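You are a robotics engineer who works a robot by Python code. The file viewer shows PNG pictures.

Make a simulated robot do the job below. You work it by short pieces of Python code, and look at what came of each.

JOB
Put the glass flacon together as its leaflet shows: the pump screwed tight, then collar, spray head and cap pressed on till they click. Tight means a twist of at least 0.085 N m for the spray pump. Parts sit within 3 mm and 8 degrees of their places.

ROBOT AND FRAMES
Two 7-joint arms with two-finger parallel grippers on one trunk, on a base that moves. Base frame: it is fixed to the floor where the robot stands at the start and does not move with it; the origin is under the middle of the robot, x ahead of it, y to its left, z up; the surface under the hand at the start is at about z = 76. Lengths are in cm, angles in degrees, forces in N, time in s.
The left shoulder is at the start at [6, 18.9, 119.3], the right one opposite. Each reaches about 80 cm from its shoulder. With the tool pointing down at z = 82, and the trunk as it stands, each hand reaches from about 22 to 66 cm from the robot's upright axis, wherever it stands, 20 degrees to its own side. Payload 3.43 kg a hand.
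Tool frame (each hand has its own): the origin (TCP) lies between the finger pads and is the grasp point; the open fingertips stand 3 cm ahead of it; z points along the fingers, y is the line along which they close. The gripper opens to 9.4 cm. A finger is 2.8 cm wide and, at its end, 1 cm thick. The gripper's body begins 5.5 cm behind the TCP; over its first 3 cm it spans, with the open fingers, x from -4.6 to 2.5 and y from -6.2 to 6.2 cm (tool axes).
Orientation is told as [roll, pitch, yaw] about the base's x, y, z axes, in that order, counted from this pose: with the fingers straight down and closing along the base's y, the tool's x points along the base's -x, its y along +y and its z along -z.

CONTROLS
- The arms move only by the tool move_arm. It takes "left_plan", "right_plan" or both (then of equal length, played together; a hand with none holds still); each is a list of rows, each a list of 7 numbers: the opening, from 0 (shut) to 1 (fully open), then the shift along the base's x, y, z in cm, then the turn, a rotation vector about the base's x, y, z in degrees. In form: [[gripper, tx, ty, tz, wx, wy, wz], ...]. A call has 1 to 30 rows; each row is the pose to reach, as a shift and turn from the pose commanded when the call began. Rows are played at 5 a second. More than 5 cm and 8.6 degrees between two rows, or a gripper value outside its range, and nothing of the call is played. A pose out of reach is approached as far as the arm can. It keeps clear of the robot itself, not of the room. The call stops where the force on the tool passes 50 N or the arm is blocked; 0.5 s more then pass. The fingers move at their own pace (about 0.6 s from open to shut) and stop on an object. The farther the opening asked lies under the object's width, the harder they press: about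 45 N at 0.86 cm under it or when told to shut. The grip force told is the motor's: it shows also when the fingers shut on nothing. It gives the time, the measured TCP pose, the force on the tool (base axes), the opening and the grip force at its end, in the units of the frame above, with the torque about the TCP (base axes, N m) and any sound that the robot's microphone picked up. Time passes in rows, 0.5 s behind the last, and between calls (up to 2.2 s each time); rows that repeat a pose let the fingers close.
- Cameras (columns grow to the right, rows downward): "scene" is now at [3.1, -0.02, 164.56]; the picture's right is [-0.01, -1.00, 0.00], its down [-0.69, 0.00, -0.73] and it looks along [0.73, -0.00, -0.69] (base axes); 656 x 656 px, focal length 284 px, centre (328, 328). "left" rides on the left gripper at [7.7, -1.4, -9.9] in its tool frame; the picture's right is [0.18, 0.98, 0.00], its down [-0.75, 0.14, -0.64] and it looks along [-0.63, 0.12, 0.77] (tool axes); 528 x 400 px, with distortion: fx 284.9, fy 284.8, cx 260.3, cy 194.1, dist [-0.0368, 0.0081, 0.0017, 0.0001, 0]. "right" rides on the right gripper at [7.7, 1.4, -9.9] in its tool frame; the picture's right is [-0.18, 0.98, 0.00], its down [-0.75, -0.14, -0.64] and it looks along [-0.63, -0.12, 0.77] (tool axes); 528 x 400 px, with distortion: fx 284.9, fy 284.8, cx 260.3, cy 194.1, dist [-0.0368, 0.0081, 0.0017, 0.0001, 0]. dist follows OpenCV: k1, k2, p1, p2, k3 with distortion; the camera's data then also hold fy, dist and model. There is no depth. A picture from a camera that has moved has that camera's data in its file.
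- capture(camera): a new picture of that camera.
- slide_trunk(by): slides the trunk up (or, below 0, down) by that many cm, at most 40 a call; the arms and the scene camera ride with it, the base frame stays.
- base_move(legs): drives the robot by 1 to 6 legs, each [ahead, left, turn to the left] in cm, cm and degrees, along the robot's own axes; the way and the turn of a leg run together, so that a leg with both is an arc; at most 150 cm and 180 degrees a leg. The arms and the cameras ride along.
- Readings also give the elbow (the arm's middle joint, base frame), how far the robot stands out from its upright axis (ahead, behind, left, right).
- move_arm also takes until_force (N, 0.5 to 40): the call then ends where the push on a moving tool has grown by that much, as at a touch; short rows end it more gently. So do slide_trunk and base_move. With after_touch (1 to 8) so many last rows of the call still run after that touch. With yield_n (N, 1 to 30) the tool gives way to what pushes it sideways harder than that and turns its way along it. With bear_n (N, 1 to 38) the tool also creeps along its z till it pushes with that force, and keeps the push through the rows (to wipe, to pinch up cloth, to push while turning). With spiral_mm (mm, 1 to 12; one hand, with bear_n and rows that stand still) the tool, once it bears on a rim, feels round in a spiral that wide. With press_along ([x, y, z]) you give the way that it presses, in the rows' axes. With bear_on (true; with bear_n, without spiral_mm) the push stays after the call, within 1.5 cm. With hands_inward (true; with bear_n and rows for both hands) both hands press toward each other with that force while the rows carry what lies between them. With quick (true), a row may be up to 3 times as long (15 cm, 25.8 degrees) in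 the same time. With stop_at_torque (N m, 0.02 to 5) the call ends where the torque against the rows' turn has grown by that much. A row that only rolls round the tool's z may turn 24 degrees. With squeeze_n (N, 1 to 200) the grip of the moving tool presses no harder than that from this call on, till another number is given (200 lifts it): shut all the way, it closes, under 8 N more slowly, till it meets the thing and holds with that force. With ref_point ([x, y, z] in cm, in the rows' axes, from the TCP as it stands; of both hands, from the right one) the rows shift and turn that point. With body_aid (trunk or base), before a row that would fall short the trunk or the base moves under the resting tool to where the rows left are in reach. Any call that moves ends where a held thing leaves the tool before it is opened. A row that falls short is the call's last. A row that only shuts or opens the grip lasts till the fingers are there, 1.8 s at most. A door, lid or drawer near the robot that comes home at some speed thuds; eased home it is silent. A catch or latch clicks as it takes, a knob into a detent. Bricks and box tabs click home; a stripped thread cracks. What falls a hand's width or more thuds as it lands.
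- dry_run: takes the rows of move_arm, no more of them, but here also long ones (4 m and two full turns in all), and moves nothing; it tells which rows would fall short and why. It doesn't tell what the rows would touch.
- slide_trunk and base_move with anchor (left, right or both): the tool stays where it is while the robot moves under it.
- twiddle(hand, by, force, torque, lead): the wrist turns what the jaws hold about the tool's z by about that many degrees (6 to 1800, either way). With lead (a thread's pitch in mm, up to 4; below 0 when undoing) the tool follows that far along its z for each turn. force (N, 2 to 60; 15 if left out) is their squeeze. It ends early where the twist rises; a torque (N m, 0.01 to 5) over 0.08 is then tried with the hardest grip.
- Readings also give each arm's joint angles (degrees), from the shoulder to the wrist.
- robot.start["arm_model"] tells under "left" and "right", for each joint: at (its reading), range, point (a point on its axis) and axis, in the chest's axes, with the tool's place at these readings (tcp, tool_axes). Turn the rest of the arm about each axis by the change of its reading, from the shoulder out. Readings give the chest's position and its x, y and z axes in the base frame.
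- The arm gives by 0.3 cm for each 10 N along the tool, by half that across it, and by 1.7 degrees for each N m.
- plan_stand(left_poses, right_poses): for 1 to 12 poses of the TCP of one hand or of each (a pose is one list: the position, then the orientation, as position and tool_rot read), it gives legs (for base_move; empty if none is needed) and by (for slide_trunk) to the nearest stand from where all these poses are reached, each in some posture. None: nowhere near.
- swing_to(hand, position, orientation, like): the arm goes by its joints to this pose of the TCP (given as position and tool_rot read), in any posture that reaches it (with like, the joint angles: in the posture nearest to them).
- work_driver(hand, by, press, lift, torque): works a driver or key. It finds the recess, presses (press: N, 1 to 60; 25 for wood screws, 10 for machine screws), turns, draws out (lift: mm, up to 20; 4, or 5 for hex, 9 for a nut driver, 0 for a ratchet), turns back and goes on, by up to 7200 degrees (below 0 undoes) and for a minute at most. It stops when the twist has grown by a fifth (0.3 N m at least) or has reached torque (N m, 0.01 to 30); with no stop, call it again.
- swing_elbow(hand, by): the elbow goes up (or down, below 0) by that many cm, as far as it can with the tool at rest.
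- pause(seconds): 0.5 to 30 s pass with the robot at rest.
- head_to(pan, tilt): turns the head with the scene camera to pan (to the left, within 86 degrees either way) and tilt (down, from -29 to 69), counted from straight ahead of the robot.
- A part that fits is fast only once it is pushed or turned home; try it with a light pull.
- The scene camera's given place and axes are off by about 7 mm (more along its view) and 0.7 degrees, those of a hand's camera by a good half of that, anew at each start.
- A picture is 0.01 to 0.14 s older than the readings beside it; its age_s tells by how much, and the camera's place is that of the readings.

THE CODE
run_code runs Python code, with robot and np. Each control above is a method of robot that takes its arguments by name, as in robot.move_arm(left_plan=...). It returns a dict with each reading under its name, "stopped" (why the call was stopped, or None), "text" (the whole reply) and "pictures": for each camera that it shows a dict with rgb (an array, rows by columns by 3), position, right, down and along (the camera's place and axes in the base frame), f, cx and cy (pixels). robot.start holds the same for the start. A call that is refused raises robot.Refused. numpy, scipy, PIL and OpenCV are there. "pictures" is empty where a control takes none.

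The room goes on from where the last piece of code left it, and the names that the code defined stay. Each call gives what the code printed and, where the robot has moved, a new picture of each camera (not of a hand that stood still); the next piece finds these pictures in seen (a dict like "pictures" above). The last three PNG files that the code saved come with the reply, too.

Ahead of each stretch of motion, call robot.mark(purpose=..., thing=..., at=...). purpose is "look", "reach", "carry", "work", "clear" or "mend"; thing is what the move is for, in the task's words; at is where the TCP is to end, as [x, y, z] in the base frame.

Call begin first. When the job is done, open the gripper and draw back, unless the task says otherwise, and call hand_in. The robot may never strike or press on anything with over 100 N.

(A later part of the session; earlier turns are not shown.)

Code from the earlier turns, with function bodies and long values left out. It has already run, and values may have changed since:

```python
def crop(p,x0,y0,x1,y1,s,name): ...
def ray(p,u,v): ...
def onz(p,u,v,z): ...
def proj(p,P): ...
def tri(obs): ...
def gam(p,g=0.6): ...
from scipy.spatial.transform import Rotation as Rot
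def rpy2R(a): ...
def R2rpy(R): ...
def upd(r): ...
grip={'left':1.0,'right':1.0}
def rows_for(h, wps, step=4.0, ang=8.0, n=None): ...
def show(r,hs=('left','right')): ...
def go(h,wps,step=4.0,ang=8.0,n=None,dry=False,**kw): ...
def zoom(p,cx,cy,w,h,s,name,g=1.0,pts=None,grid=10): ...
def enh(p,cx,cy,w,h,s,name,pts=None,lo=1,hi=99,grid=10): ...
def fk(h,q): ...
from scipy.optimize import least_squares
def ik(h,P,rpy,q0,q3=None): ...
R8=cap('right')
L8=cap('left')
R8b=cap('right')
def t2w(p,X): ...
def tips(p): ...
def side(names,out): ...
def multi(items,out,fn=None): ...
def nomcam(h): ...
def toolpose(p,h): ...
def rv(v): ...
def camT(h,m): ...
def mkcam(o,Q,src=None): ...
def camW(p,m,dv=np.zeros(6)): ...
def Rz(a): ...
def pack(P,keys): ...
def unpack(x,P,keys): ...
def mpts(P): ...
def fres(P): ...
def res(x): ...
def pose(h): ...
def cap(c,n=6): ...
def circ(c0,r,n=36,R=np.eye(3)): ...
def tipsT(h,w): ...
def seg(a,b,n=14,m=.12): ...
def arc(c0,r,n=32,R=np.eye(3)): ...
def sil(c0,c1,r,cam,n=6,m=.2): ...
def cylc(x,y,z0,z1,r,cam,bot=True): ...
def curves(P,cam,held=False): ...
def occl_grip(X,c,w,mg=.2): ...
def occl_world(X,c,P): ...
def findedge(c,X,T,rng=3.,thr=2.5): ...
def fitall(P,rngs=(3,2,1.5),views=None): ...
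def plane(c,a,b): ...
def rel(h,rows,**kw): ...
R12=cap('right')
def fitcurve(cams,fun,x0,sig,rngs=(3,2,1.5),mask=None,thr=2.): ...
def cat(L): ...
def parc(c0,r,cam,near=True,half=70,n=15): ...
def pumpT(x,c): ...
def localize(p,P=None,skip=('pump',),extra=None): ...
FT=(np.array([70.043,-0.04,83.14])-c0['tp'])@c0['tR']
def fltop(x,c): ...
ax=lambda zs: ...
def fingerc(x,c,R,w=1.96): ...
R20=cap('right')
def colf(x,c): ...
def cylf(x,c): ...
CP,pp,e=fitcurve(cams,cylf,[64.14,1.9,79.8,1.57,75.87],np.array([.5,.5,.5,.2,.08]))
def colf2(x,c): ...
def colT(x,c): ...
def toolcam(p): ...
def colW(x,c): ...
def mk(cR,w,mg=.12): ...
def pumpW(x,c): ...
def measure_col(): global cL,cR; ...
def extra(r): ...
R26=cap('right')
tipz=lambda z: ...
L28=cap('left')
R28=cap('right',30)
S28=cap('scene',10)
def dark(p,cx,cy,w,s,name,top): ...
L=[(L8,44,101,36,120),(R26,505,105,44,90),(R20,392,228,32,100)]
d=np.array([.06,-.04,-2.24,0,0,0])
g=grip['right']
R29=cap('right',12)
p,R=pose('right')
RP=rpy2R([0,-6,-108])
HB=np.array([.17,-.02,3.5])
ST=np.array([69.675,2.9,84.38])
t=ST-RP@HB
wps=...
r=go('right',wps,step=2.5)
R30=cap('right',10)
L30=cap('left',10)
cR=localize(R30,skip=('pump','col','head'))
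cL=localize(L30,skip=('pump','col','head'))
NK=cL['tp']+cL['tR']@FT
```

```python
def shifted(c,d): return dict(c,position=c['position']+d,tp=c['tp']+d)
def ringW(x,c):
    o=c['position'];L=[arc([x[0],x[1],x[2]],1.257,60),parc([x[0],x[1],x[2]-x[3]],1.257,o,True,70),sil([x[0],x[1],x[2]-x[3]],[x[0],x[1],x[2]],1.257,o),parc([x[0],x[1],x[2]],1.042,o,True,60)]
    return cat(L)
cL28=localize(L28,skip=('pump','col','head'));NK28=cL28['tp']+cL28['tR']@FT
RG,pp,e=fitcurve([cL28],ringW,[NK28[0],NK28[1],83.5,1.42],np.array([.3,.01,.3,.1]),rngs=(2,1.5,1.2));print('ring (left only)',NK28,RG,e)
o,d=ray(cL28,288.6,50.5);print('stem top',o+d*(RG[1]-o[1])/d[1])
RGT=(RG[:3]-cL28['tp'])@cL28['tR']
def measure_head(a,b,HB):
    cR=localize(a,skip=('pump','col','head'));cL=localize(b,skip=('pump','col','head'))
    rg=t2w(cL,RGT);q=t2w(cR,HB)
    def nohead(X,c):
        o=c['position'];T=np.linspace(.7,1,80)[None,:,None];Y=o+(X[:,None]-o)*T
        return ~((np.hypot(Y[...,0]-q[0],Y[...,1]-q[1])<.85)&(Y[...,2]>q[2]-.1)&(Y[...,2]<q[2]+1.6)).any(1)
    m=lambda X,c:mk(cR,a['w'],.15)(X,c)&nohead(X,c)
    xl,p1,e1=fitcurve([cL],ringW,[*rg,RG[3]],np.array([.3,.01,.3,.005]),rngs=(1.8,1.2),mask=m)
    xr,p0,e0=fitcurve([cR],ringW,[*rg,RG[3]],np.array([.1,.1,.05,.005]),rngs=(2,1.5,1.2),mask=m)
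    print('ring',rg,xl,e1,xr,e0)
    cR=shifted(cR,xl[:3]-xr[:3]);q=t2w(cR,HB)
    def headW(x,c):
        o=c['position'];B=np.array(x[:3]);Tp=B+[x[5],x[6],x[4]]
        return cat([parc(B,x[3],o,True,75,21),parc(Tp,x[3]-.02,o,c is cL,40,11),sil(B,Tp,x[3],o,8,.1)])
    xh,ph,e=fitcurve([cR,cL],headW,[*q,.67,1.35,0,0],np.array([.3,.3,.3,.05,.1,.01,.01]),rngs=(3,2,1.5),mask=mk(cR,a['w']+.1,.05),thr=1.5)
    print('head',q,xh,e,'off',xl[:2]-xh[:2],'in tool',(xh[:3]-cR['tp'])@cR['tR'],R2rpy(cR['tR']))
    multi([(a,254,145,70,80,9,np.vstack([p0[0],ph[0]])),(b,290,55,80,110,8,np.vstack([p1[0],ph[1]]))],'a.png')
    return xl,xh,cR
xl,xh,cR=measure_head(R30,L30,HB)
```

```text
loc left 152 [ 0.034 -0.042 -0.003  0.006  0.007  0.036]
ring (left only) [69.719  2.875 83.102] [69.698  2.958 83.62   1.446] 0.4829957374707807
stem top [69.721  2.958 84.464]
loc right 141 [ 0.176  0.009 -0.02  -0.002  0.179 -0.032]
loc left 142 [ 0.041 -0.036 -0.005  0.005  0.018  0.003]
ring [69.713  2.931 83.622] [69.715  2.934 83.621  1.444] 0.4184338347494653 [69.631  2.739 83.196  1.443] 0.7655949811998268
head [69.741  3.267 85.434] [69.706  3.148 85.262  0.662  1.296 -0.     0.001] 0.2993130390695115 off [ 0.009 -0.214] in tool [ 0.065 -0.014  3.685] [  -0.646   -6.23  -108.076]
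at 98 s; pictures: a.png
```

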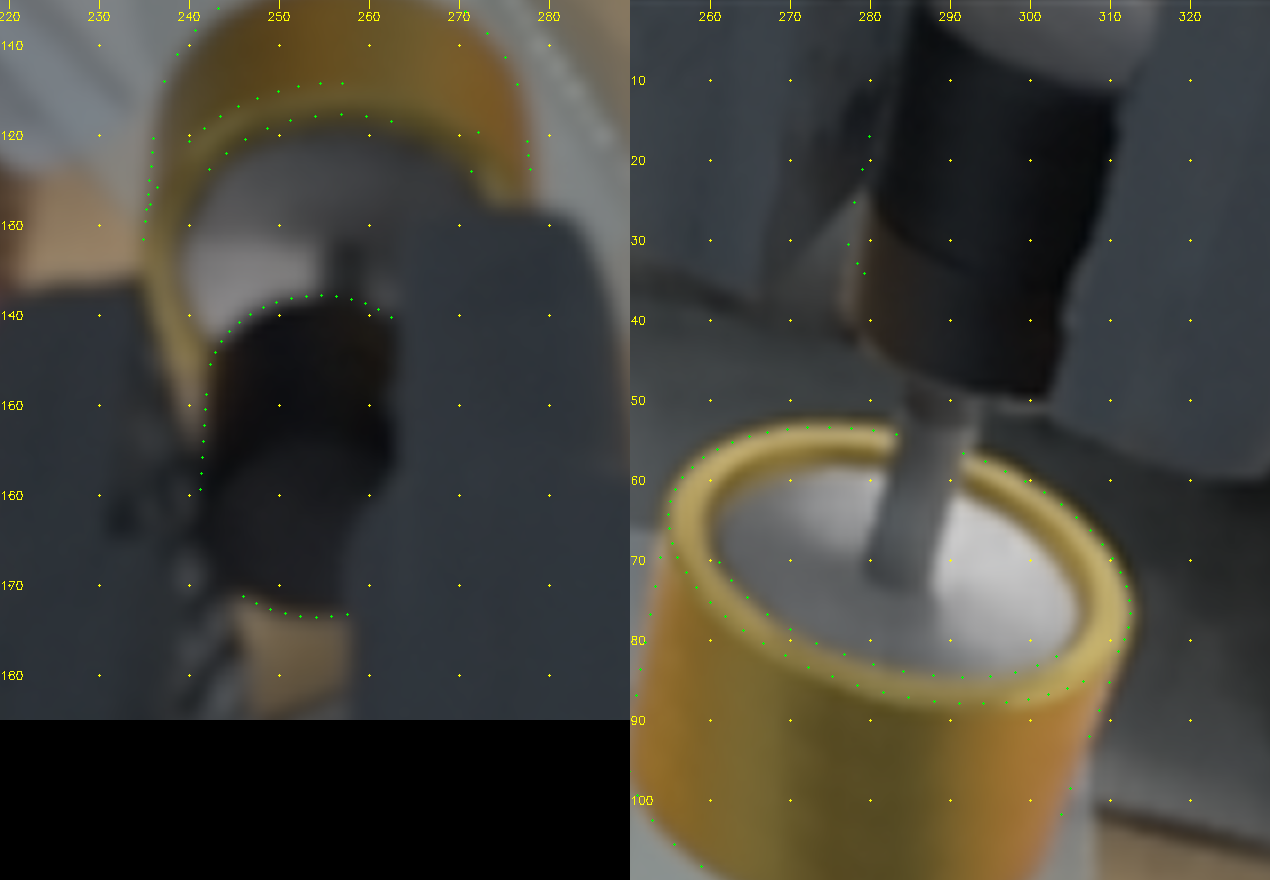

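```python
dark(R30,256,138,84,12,'a.png',150)
dark(L30,293,32,64,14,'b.png',100)
```

```text
at 98 s; pictures: a.png, b.png
```

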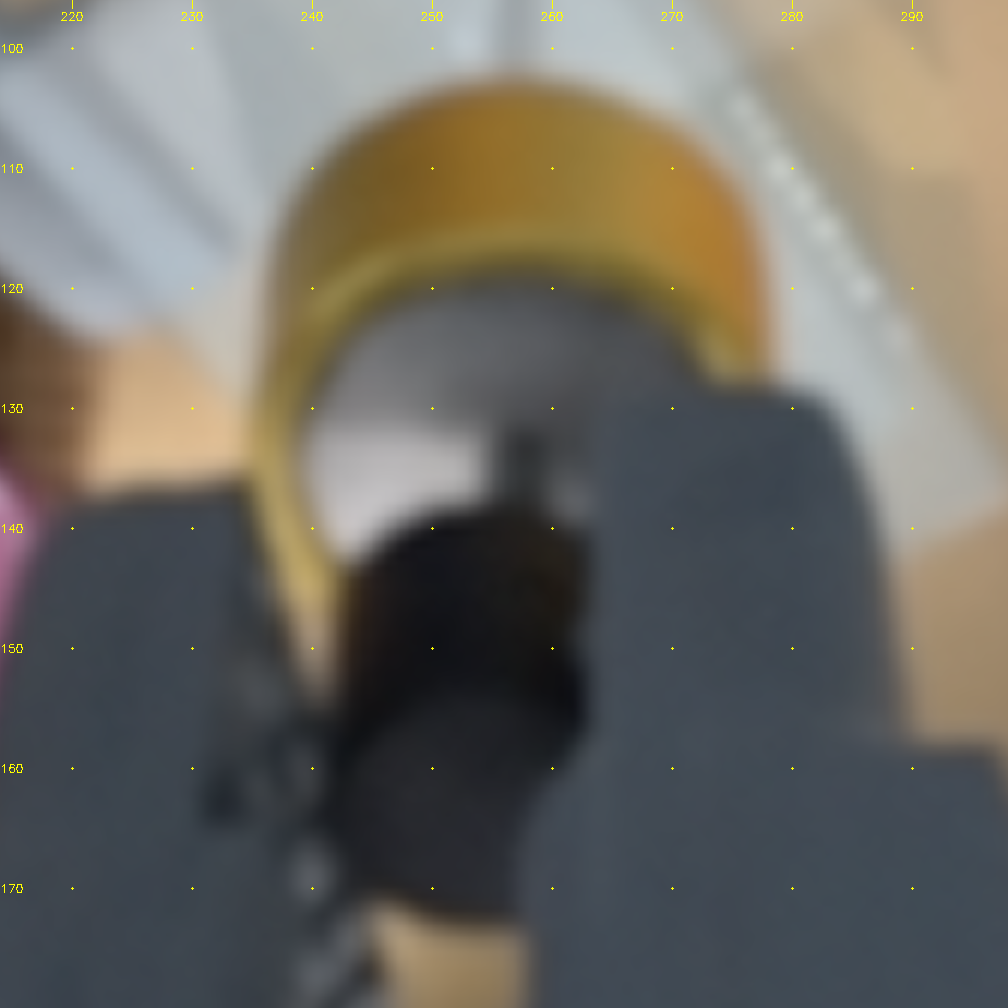

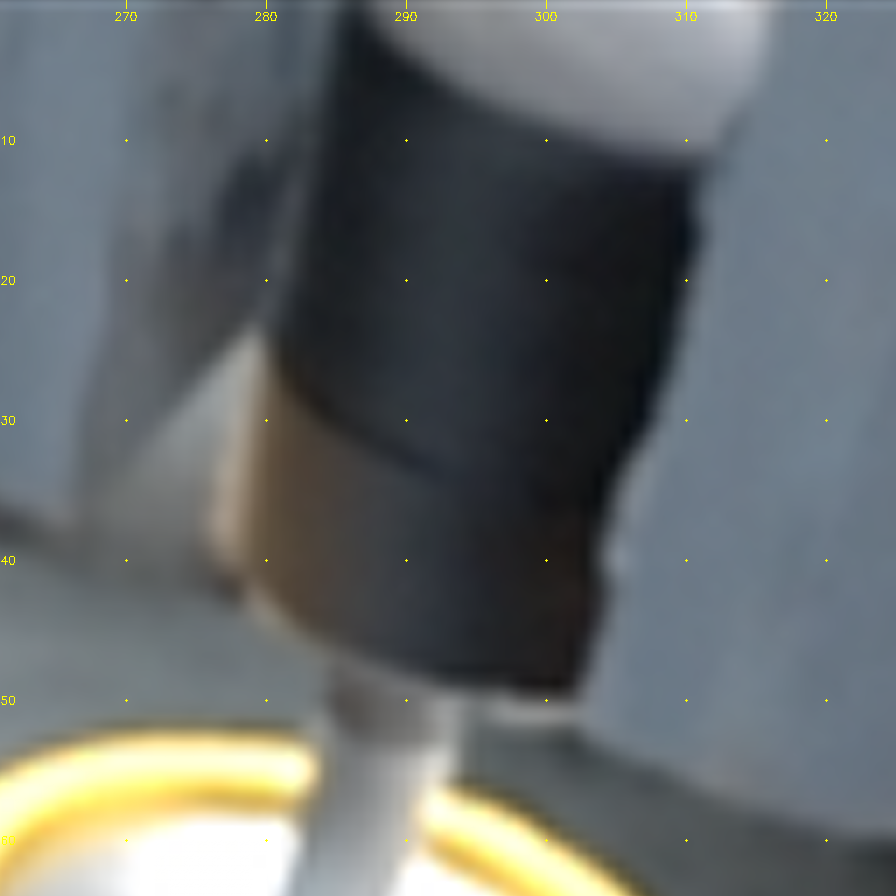

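```python
def dcurve(c,X,pts):
    u=proj(c,X);a=u[:-1];b=u[1:];out=[]
    for q in np.array(pts,float):
        t=np.clip(((q-a)*(b-a)).sum(1)/((b-a)**2).sum(1),0,1);e=q-(a+(b-a)*t[:,None]);i=np.argmin((e**2).sum(1));d=(b-a)[i]
        out.append((e[i,0]*d[1]-e[i,1]*d[0])/np.linalg.norm(d))
    return out
def cylres(c,B,r,h,D,rin=None):
    o=c['position'];B=np.array(B,float);Tp=B+[0,0,h];e=[]
    S=sil(B,Tp,r,o,8,-.2)[0]
    for k,pts in D.items():
        if k=='sil':
            for q in pts:
                a,b=dcurve(c,S[:8],[q])[0],dcurve(c,S[8:],[q])[0];e.append(a if abs(a)<abs(b) else b)
        else:
            X=parc(B if k[0]=='b' else Tp,rin if k[0]=='i' else r,o,k[1]=='n',110,60)[0];e+=dcurve(c,X,pts)
    return e
LRING=dict(tf=[(254.3,64),(259,56.5),(274,52.6),(295,57.2),(306,64.5),(313,76)],bn=[(251,101),(260,110.5),(281,115.8),(295,113.3),(301,107)],sil=[(252,80),(249.8,93),(307,93)],tn=[(266,81.5),(290,88.3),(305,86)])
def joint(cR,cL,RR,RH_,LH,h0,r0,HB,sr=.03):
    rg=t2w(cL,RGT);q=t2w(cR,HB);x0=np.r_[rg-[0,0,1.44],q,r0,h0,0,0,0,1.257,1.44]
    sg=np.array([.2,.08,.2,.4,.4,.4,sr,.1,.06,.06,.06,.02,.04])
    def f(x):
        c=shifted(cR,x[8:11]);e=cylres(c,x[:3],x[11],x[12],RR,1.042)+cylres(cL,x[:3],x[11],x[12],LRING)+cylres(c,x[3:6],x[6],x[7],RH_)+cylres(cL,x[3:6],x[6],x[7],LH)
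        return np.r_[np.array(e)/.6,(x-x0)/sg]
    s=least_squares(f,x0,loss='soft_l1');x=s.x;C=np.linalg.inv(s.jac.T@s.jac)
    print(x,'rms',np.sqrt(np.mean(s.fun**2)));c=shifted(cR,x[8:11])
    print('off',x[:3]-x[3:6],'sd y',np.sqrt(C[1,1]+C[4,4]-2*C[1,4]),'in tool',(x[3:6]-c['tp'])@c['tR'])
    return x
cR=localize(R30,skip=('pump','col','head'));cL=localize(L30,skip=('pump','col','head'))
RHEAD=dict(sil=[(241.7,150)],bn=[(243,143),(247,139.5),(254,137.6),(260,139)],tf=[(246,171),(253,173.2)],tn=[(253,153.3),(246,155.8)])
xj=joint(cR,cL,dict(bn=[(257,102.2),(246,105),(240,109.8),(268,104.8),(275,111)],sil=[(236.3,120),(234.7,131),(278.6,123)],**{'in':[(256,118.3),(245,122),(268,122.3)]}),RHEAD,
 dict(sil=[(276,36),(278,27),(280,19),(283,7)],bn=[(276.5,40.5),(280,45),(286,48.5),(293,50.7),(300,51.5)],tn=[(287,1.5),(293,6.5),(300,9.7),(309,12)]),1.35,.69,HB)
```

```text
loc right 141 [ 0.176  0.009 -0.02  -0.002  0.179 -0.032]
loc left 142 [ 0.041 -0.036 -0.005  0.005  0.018  0.003]
[69.728  2.944 82.184 69.689  3.112 84.916  0.652  1.391 -0.002  0.062
  0.013  1.264  1.444] rms 0.7255768457225014
off [ 0.039 -0.168 -2.732] sd y 0.048867026598989095 in tool [0.17  0.02  3.607]
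at 98 s; pictures: none, as the robot has not moved
```

```python
HB=np.array([.17,.0,3.6])
w=Rot.from_matrix(rpy2R([0,-6.05,-108.05])@cR['tR'].T).as_rotvec(degrees=True)*.8
ref=[float(v) for v in cR['tR']@HB]
robot.mark(purpose="work", thing="spray head", at=[69.8,3.1,87.2])
rows=[[0,.03,-.11,-.08,*(w*.7)]]+[[0,.035,-.16,-z,*w] for z in(.18,.3,.42,.55,.7,.85,1.0,1.15,1.3)]
r=rel('right',rows,ref_point=ref,until_force=4);extra(r)
R31=cap('right',10);L31=cap('left',10);cR=localize(R31,skip=('pump','col','head'));cL=localize(L31,skip=('pump','col','head'))
print(cR['tp'],R2rpy(cR['tR']),t2w(cR,HB),t2w(cL,RGT))
dark(R31,256,140,84,8,'/tmp/d0.bmp',150);dark(L31,288,52,84,8,'/tmp/d1.bmp',130);side(['/tmp/d0.bmp','/tmp/d1.bmp'],'a.png')
```

```text
t 99.5 stopped: stopped in row 7 (right hand): the force on the tool changed by as much as was asked; the commanded pose now lies on the row's line, as far along as the tool got []
  left [69.49, 6.32, 80.12] [-0.5, 75.3, 94.2] F [-0.7, 0.6, 1.3] T [-0.01, 0.03, -0.01] w 3.17 gf 26.2 q [-38.1, 63.5, 44.7, 53.5, -52.1, -63.4, -165.4]
  right [69.66, 3.02, 87.95] [0.1, -5.9, -108.2] F [-0.1, 0.7, -1.7] T [0.01, 0.01, 0.0] w 1.3 gf 23.6 q [13.1, 18.9, 39.9, 96.3, -13.6, 25.8, 106.9]
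{'stopped': "stopped in row 7 (right hand): the force on the tool changed by as much as was asked; the commanded pose now lies on the row's line, as far along as the tool got", 'time': 99.5, "right joints allow a turn about the tool's z of": [60.0, -280.0], 'stopped in row 7 (right hand)': "the force on the tool changed by as much as was asked; the commanded pose now lies on the row's line, as far along as the tool got"}
loc right 140 [ 0.009 -0.142  0.095 -0.     0.067 -0.073]
loc left 139 [-0.018 -0.016 -0.085 -0.054 -0.025  0.028]
[69.78   3.012 87.95 ] [   0.065   -5.893 -108.095] [69.722  2.82  84.352] [69.705  2.898 83.623]
at 99 s; pictures: scene, right, a.png
```

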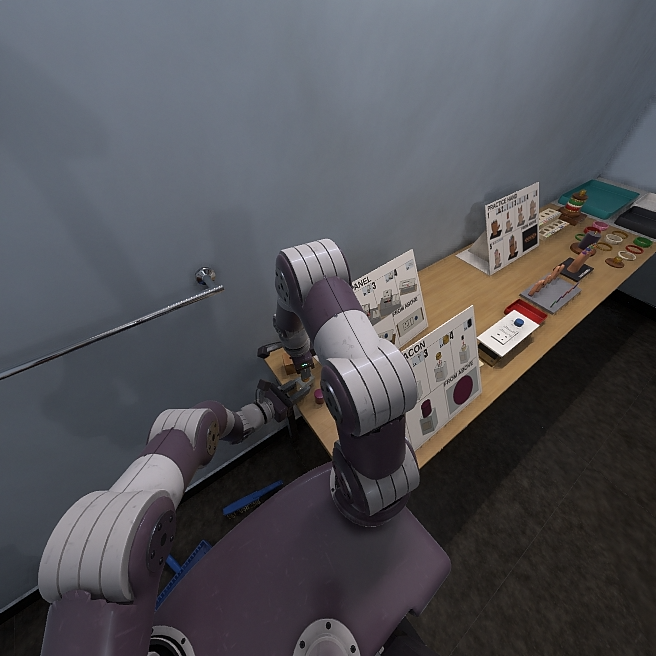

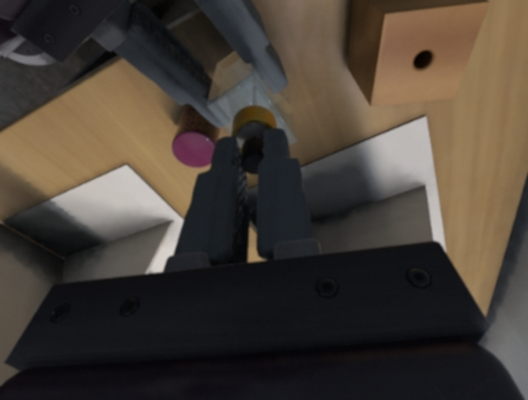

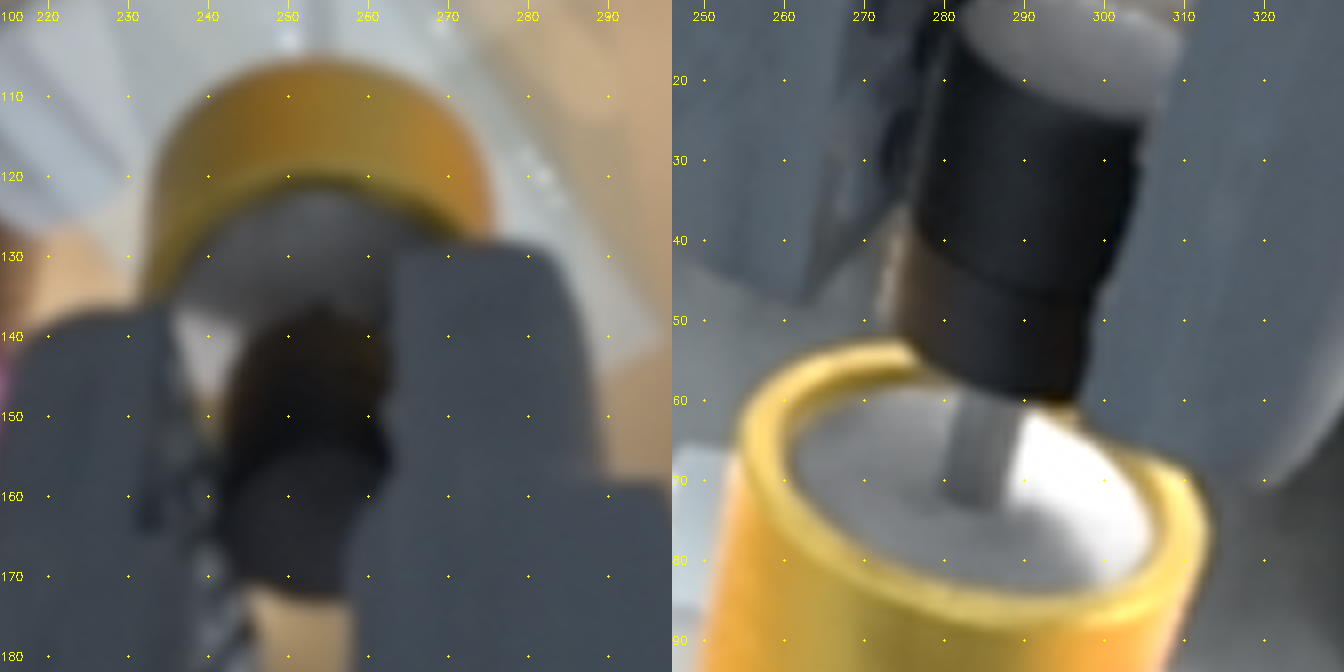

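```python
r=rel('right',[[0,0,0,0,0,0,0]]*3,bear_n=18,spiral_mm=2,press_along=[0,0,-1]);extra(r)
R32=cap('right',10);L32=cap('left',10);cR=localize(R32,skip=('pump','col','head'));cL=localize(L32,skip=('pump','col','head'))
print(cR['tp'],R2rpy(cR['tR']),t2w(cR,HB),t2w(cL,RGT))
dark(R32,256,140,84,8,'/tmp/d0.bmp',150);dark(L32,288,52,84,8,'/tmp/d1.bmp',130);side(['/tmp/d0.bmp','/tmp/d1.bmp'],'a.png')
```

```text
t 102.9 stopped: stopped in row 3 (right hand): it sank and bears again, or is held from two sides; the commanded pose is now the measured one [('heard', 'snap')]
  left [69.5, 6.31, 80.11] [-0.2, 75.2, 94.4] F [1.4, -1.0, -0.6] T [0.0, 0.04, -0.03] w 3.17 gf 26.4 q [-38.1, 63.5, 44.6, 53.5, -52.1, -63.3, -165.3]
  right [69.69, 2.96, 87.3] [-0.3, -6.1, -108.0] F [-0.1, 1.4, 1.4] T [0.03, -0.02, -0.03] w 1.3 gf 23.3 q [13.0, 20.2, 40.2, 95.3, -14.2, 25.7, 107.5]
{'stopped': 'stopped in row 3 (right hand): it sank and bears again, or is held from two sides; the commanded pose is now the measured one', 'time': 102.9, 'left_mean force': [0.58, -0.96, 0.43], 'right_mean force': [-0.17, 0.88, 8.79], "right joints allow a turn about the tool's z of": [60.0, -280.0], 'the right tool went since the first touch': [0.06, 0.02, -0.59], 'heard': 'snap', 'stopped in row 3 (right hand)': 'it sank and bears again, or is held from two sides; the commanded pose is now the measured one'}
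loc right 140 [ 0.145  0.085 -0.024  0.018  0.132 -0.105]
loc left 138 [-0.021 -0.021 -0.088 -0.033 -0.018  0.045]
[69.828  3.01  87.218] [  -0.514   -6.18  -107.905] [69.73   2.812 83.621] [69.72   2.883 83.619]
at 103 s; pictures: scene, right, a.png
```

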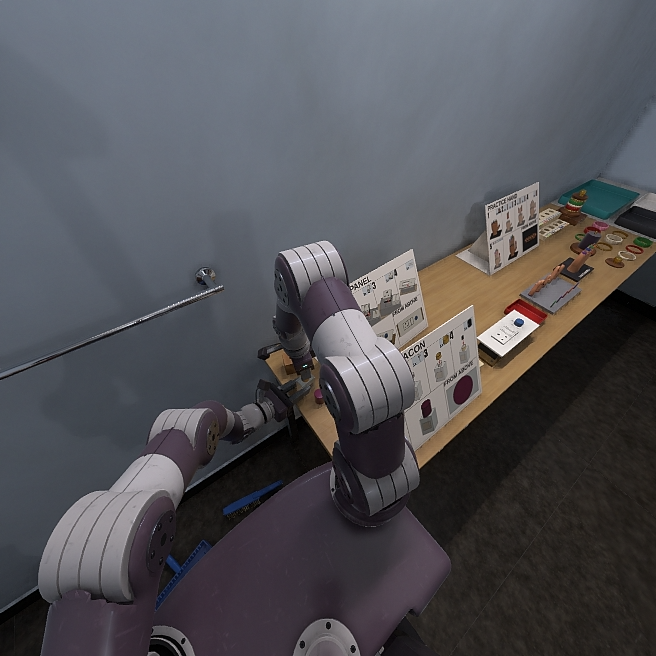

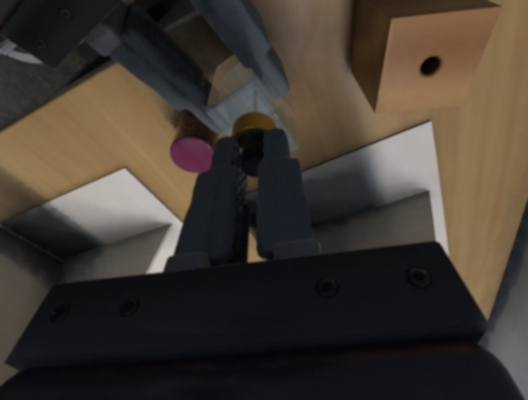

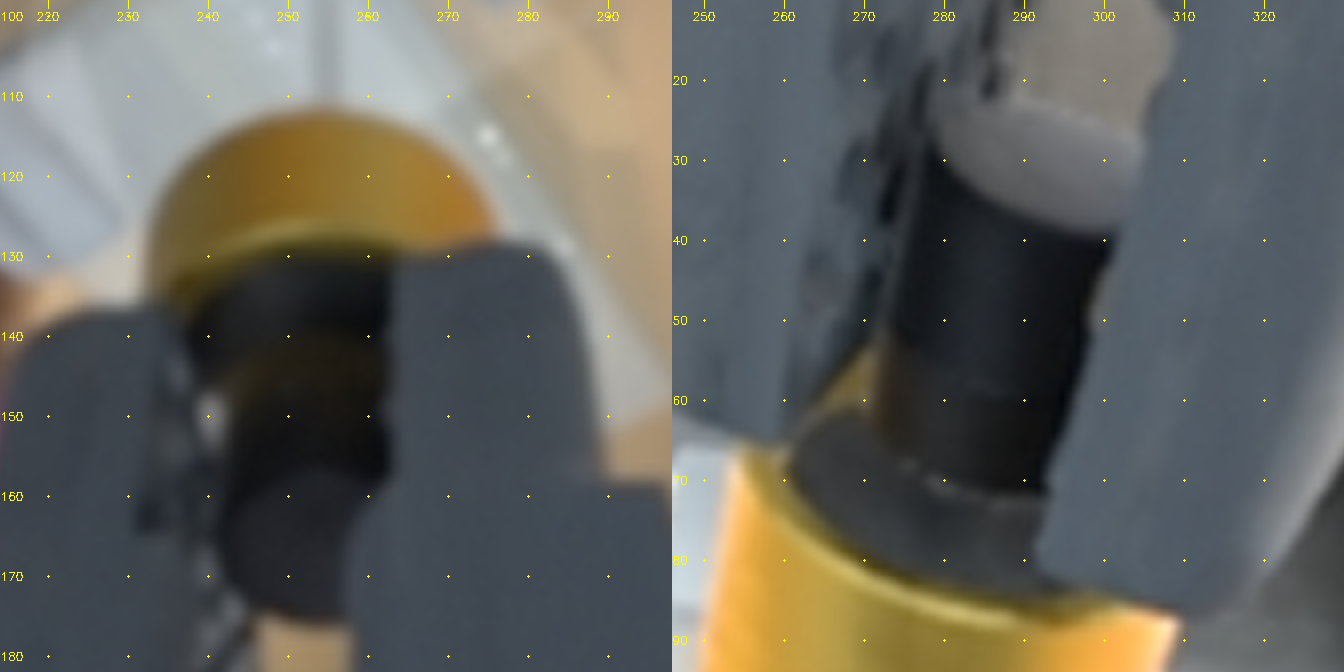

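```python
robot.mark(purpose="work", thing="spray head, light pull", at=[69.75,3.0,87.4])
r=rel('right',[[0,0,0,.08,0,0,0]]+[[0,0,0,.15,0,0,0]]*3);extra(r)
L33=cap('left')
dark(L32,288,52,84,8,'/tmp/d0.bmp',130);dark(L33,288,52,84,8,'/tmp/d1.bmp',130);side(['/tmp/d0.bmp','/tmp/d1.bmp'],'a.png')
cL=localize(L33,skip=('pump','col','head'))
W=3.17/2+.055
print([t2w(cL,q).round(2) for q in([1.35,W+1,3],[-1.35,W+1,3],[1.35,W+1.4,.4],[1.35,W+1.6,-5],[2.5,5.6,-5.3],[2.5,5.6,-11])])
```

```text
t 104.1 stopped: None []
  left [69.5, 6.3, 80.13] [-0.5, 75.3, 94.1] F [0.1, -0.6, 1.9] T [0.04, -0.02, -0.03] w 3.17 gf 26.3 q [-38.1, 63.5, 44.7, 53.5, -52.1, -63.4, -165.4]
  right [69.67, 2.96, 87.32] [0.1, -6.3, -108.2] F [0.3, 0.4, -2.0] T [0.01, 0.0, 0.03] w 1.29 gf 26.6 q [12.9, 19.8, 40.5, 95.6, -14.8, 25.2, 108.2]
{'stopped': None, 'time': 104.1, 'left_mean force': [0.14, -0.53, 0.52], 'right_mean force': [-0.13, 1.13, -1.22], "right joints allow a turn about the tool's z of": [60.0, -280.0]}
loc left 138 [-0.027 -0.015 -0.081 -0.05  -0.032  0.02 ]
[array([67.07,  2.92, 80.65]), array([67.03,  3.6 , 78.04]), array([66.47,  5.39, 81.31]), array([65.85, 10.58, 82.68]), array([63.49, 10.39, 83.86]), array([63.05, 15.88, 85.32])]
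at 104 s; pictures: scene, a.png
```

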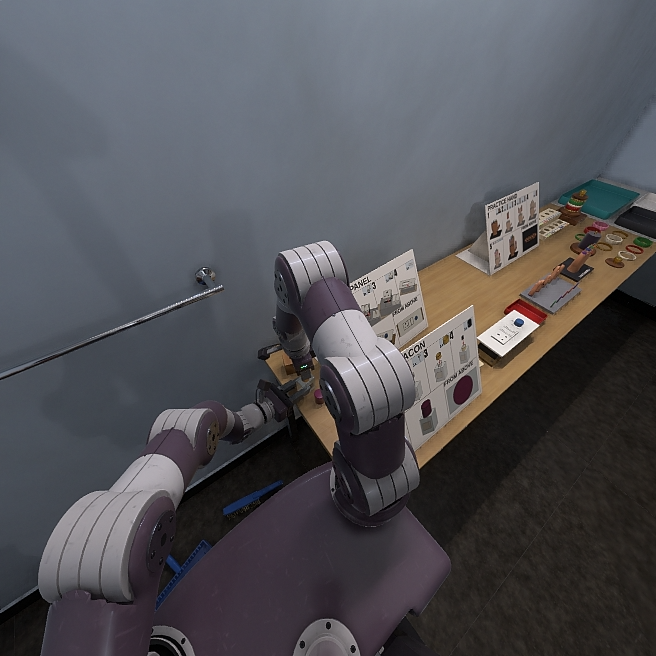

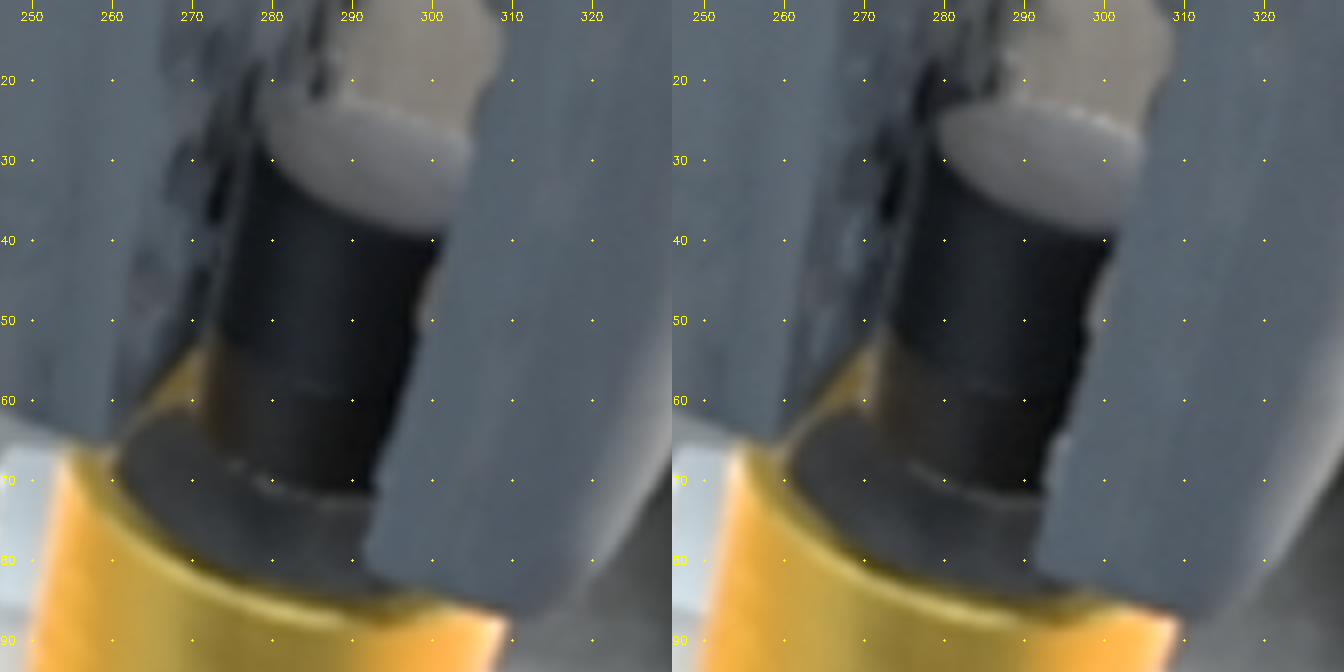

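```python
p,R=pose('right');RC=rpy2R([0,0,-152]);g=2.8/9.4;G=4.3/9.4
wps=[(p+[0,0,-.05],None,g),(p+[0,0,-.05],None,g),(p+[0,0,1.8],None,.38),(p+[-1,-.2,2.6],[0,-4,-120],G),([65,2.05,89],[0,-1,-146],G),([CP[0],CP[1],87],RC,G),([CP[0],CP[1],84.8],RC,G),([CP[0],CP[1],83.6],RC,G)]
go('right',wps,step=2.5,dry=True)
robot.mark(purpose="reach", thing="cap", at=[CP[0],CP[1],81.1])
r=go('right',wps,step=2.5)
SK=('pump','col','head')
R34=cap('right',8);L34=cap('left',8);cR=localize(R34,skip=SK);cL=localize(L34,skip=SK);print(cR['tp'],R2rpy(cR['tR']))
x,pp,e=fitcurve([cR],cylf,[CP[0],CP[1],79.8,1.6,76],np.array([.5,.5,.01,.02,.1]),rngs=(4,2,1.5),mask=lambda X,c:~occl_grip(X,c,R34['w'],.1));print(x,e)
multi([(R34,254,125,120,160,5,pp[0]),(L34,285,70,90,110,7)],'a.png')
```

```text
12 every row is in reach
t 107.3 stopped: None []
  right [64.02, 1.84, 83.61] [-0.4, 0.0, -151.9] F [-0.2, 0.4, -0.7] T [-0.01, 0.02, -0.01] w 4.27 gf 0.0 q [21.6, 17.7, 47.6, 101.7, 0.5, 13.1, 129.4]
loc right 67 [ 0.004 -0.004 -0.038  0.016 -0.024 -0.256]
loc left 133 [-0.037  0.001 -0.074 -0.064 -0.014  0.011]
[64.143  1.921 83.594] [  -0.307   -0.076 -152.001]
[64.139  1.927 79.799  1.603 76.07 ] 0.6231524979072857
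at 107 s; pictures: scene, right, a.png
```

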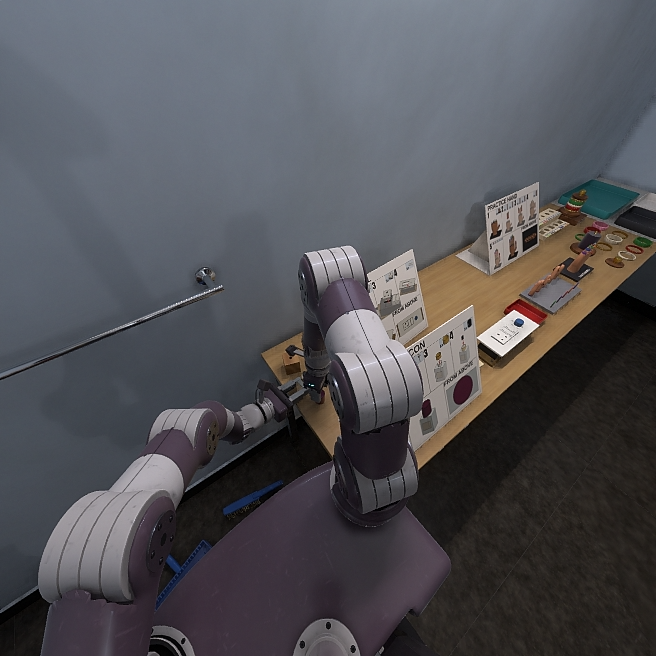

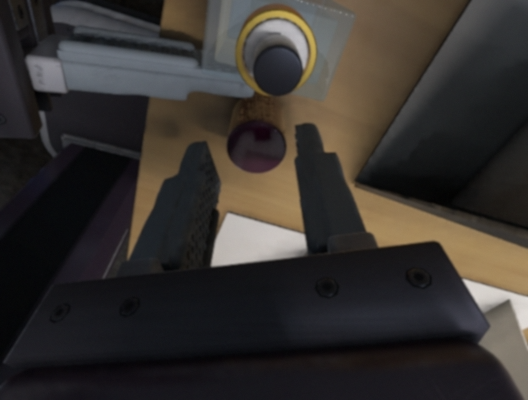

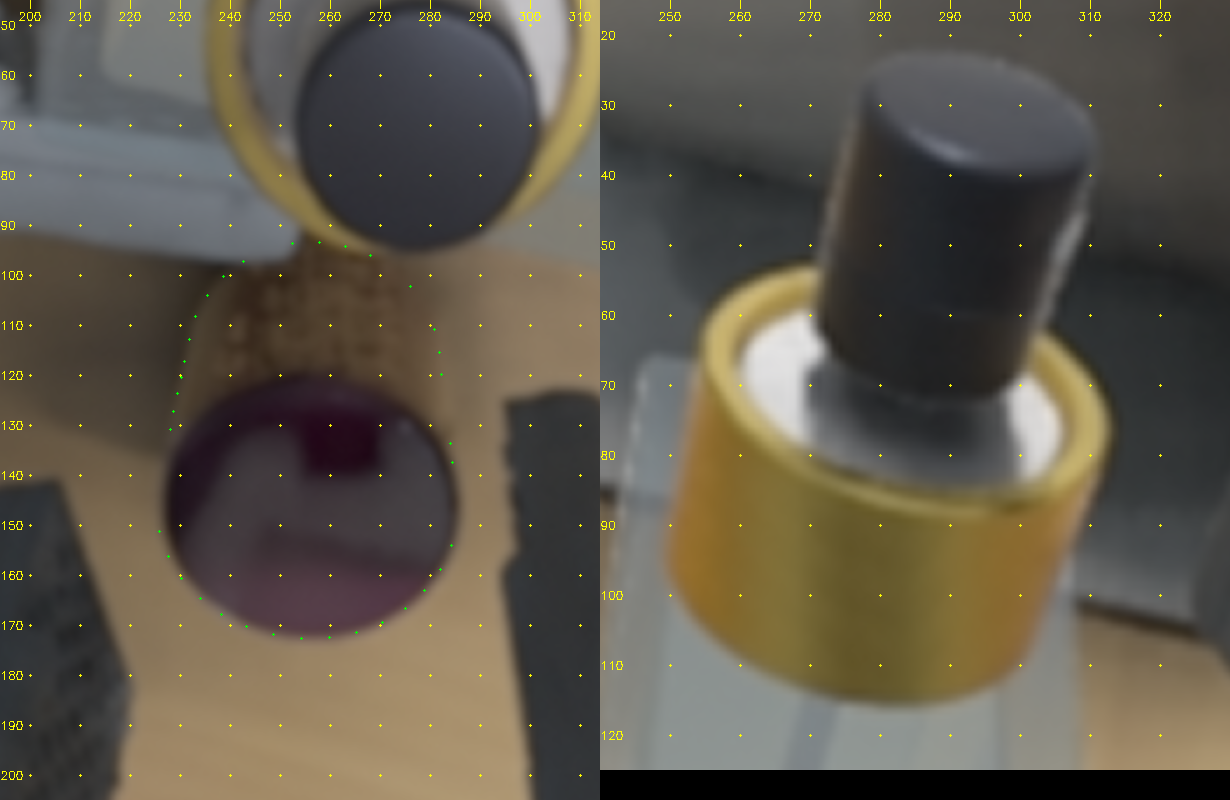

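```python
robot.mark(purpose="reach", thing="cap", at=[CP[0],CP[1],81.2])
w=Rot.from_matrix(RC@cR['tR'].T).as_rotvec(degrees=True)*.6
d=np.array([0,0,-2.4,*w]);g=grip['right']
r=rel('right',[[g,*(d*s)] for s in(.35,.75,1)]+[[0,*d]],squeeze_n=40)
R35=cap('right',8);L35=cap('left',8);cR=localize(R35,skip=SK+('cap',));print(cR['tp'],R2rpy(cR['tR']),pose('right')[0])
def capT(x,c):
    o=c['position'];return cat([parc([x[0],x[1],x[2]],1.58,o,False,40),parc([x[0],x[1],x[2]],1.58,o,True,50)])
x,pp,e=fitcurve([toolcam(R35)],capT,[0,0,1.4],np.array([.3,.3,.01]));print(x,e)
multi([(R35,254,150,120,130,6,pp[0]),(L35,360,150,100,130,6)],'a.png')
```

```text
t 109.1 stopped: None []
  left [69.49, 6.34, 80.11] [-0.2, 75.3, 94.2] F [0.0, 0.5, 0.8] T [0.01, 0.07, -0.02] w 3.17 gf 26.4 q [-38.0, 63.5, 44.7, 53.5, -52.1, -63.4, -165.3]
  right [64.35, 1.99, 81.25] [-0.3, 0.0, -151.9] F [0.2, 0.1, 1.0] T [0.01, 0.0, -0.03] w 3.2 gf 39.5 q [21.6, 21.9, 49.1, 98.9, 0.5, 10.1, 129.4]
loc right 20 [ 0.004 -0.048 -0.001 -0.006 -0.007  0.026]
[64.254  1.915 81.148] [  -0.266   -0.013 -151.837] [64.27   1.968 81.169]
[0.208 0.066 1.1  ] 2.185203589618364
at 109 s; pictures: scene, right, a.png
```

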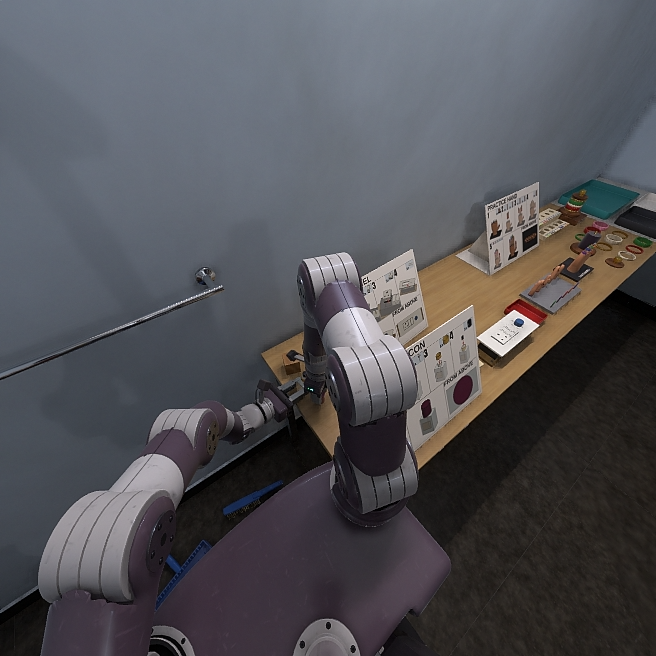

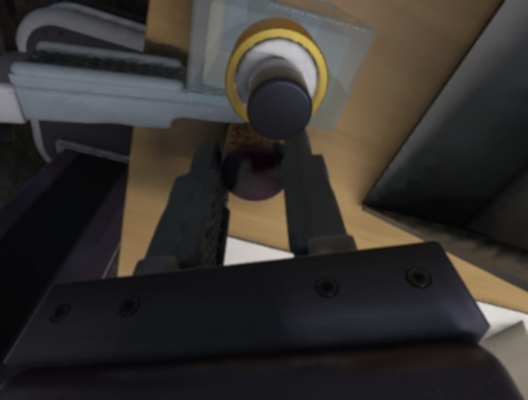

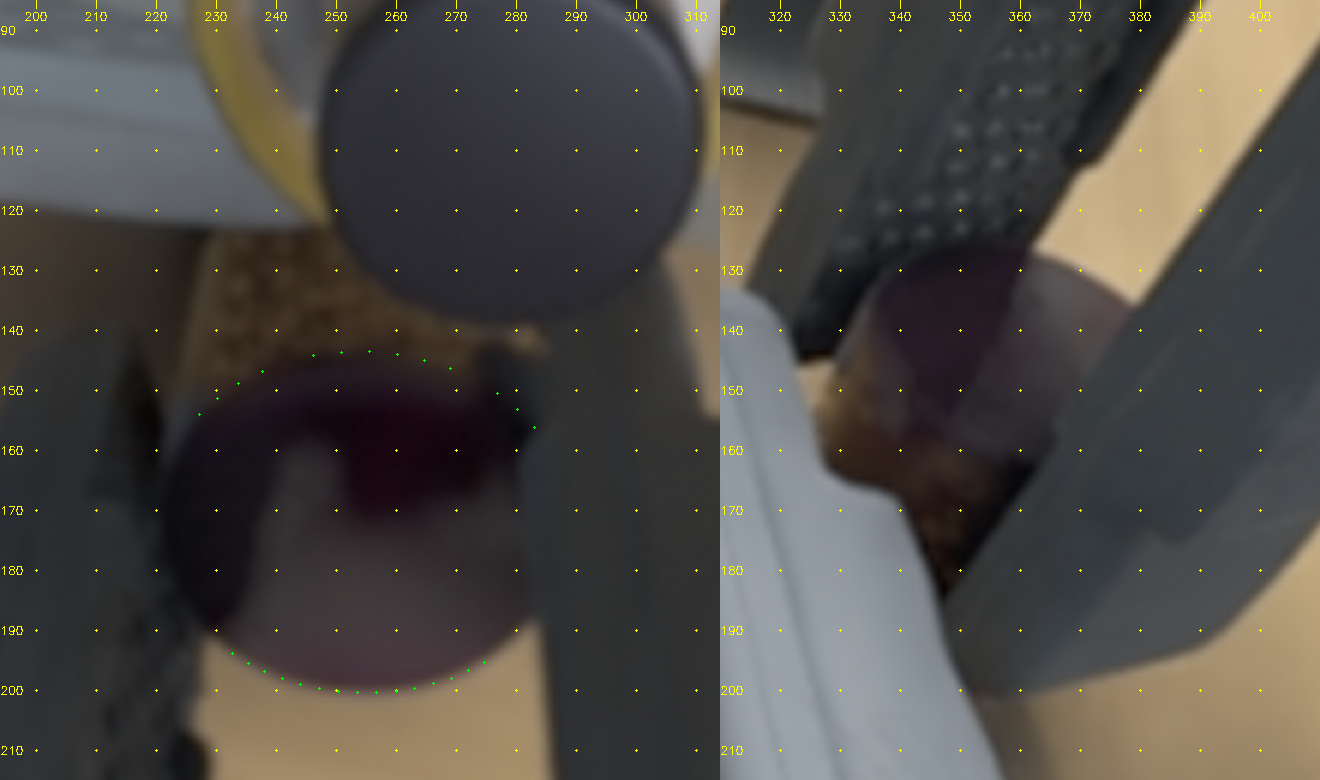

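```python
p,R=pose('right');CB=np.array([-.05,0,5.17]);t=np.array([69.70,2.89,84.05])-RC@CB
wps=[(p+[0,0,1],None,None),(p+[0,0,6.5],None,None),(p+[.8,.15,9.3],RC,None),(p+[2.4,.45,10.2],RC,None),([t[0]-.5,t[1]-.1,91.4],RC,None),([t[0],t[1],91.0],RC,None),([t[0],t[1],90.1],RC,None),(t,RC,None)]
robot.mark(purpose="carry", thing="cap", at=list(t))
r=go('right',wps,step=2.5)
R36=cap('right',10);L36=cap('left',10);SK=SK+('cap',);cR=localize(R36,skip=SK);cL=localize(L36,skip=SK)
print(cR['tp'],R2rpy(cR['tR']),t2w(cR,CB),t2w(cL,RGT))
dark(R36,256,145,124,8,'a.png',170);dark(L36,288,62,124,8,'b.png',170)
```

```text
t 111.8 stopped: None []
  right [69.8, 3.03, 89.18] [0.3, 0.2, -151.8] F [0.6, 0.2, -0.3] T [0.0, 0.0, 0.01] w 3.2 gf 40.1 q [16.4, 16.7, 39.2, 97.4, -0.3, 26.2, 135.3]
loc right 24 [ 0.105 -0.017 -0.207 -0.012 -0.01   0.015]
loc left 98 [-0.036  0.002 -0.076 -0.047 -0.006  0.028]
[69.782  2.983 89.089] [   0.221   -0.004 -151.924] [69.747  2.942 83.919] [69.7    2.914 83.636]
at 112 s; pictures: scene, right, a.png, b.png
```

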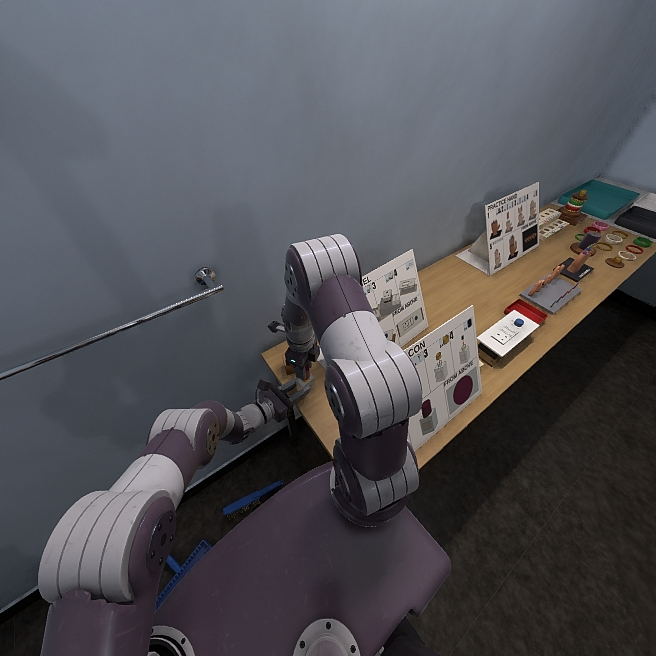

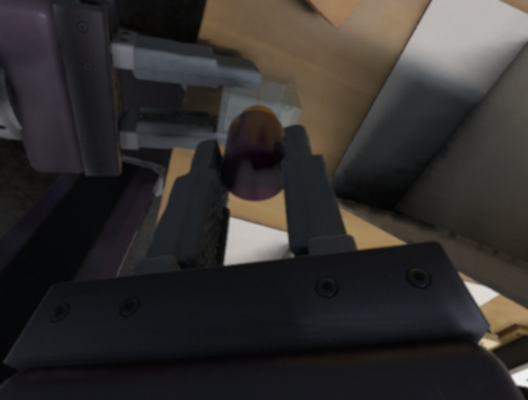

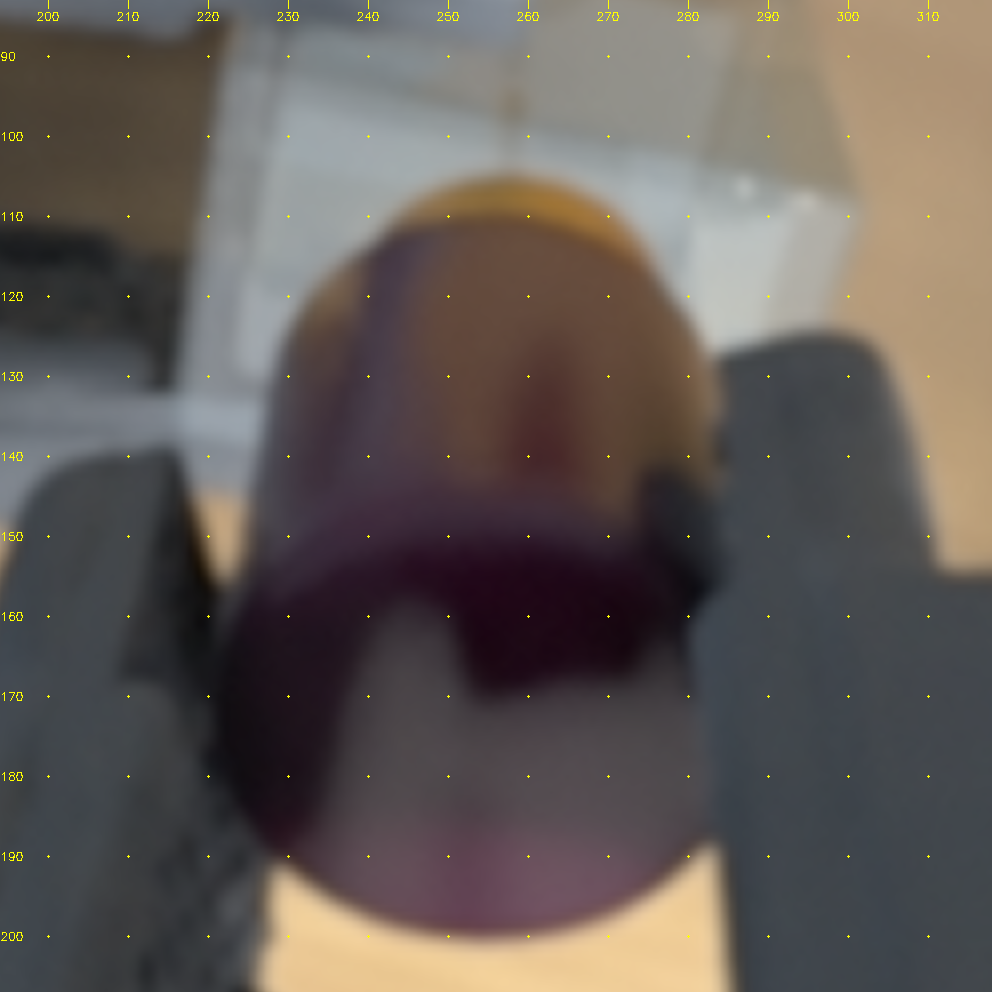

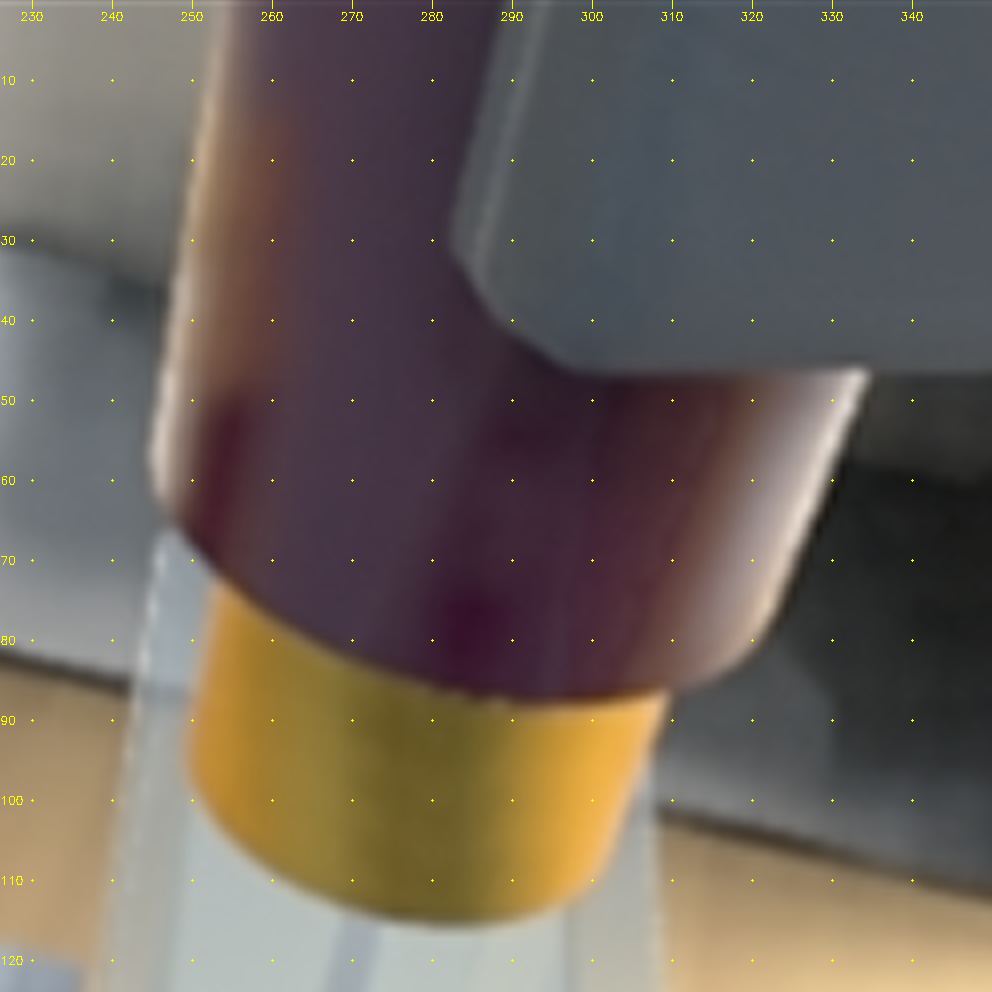

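```python
xj=joint(cR,cL,dict(bn=[(243.5,110),(249,106.5),(257.5,104.6),(266,106.2),(272,110),(275.5,115)]),
 dict(sil=[(227.3,133),(224,151)],bn=[(232,121.5),(240,113.5),(255,109.6),(266,111.3),(273,115),(280,122.5),(282.7,128)],tf=[(235,194.8),(255,200.5),(275,195.3)]),
 dict(sil=[(252.3,5),(248.4,30),(245,53),(334,48),(329.2,60),(324,74)],bn=[(247,64.5),(254,73),(266,81),(282,86.5),(296,88),(310,86.3),(319,82)]),3.7,1.65,CB,sr=.05)
```

```text
[69.715  2.904 82.178 69.748  3.003 83.956  1.655  3.638  0.014  0.081
  0.023  1.271  1.452] rms 0.6170357125235805
off [-0.033 -0.1   -1.778] sd y 0.0354864335926146 in tool [-0.071  0.011  5.156]
at 112 s; pictures: none, as the robot has not moved
```

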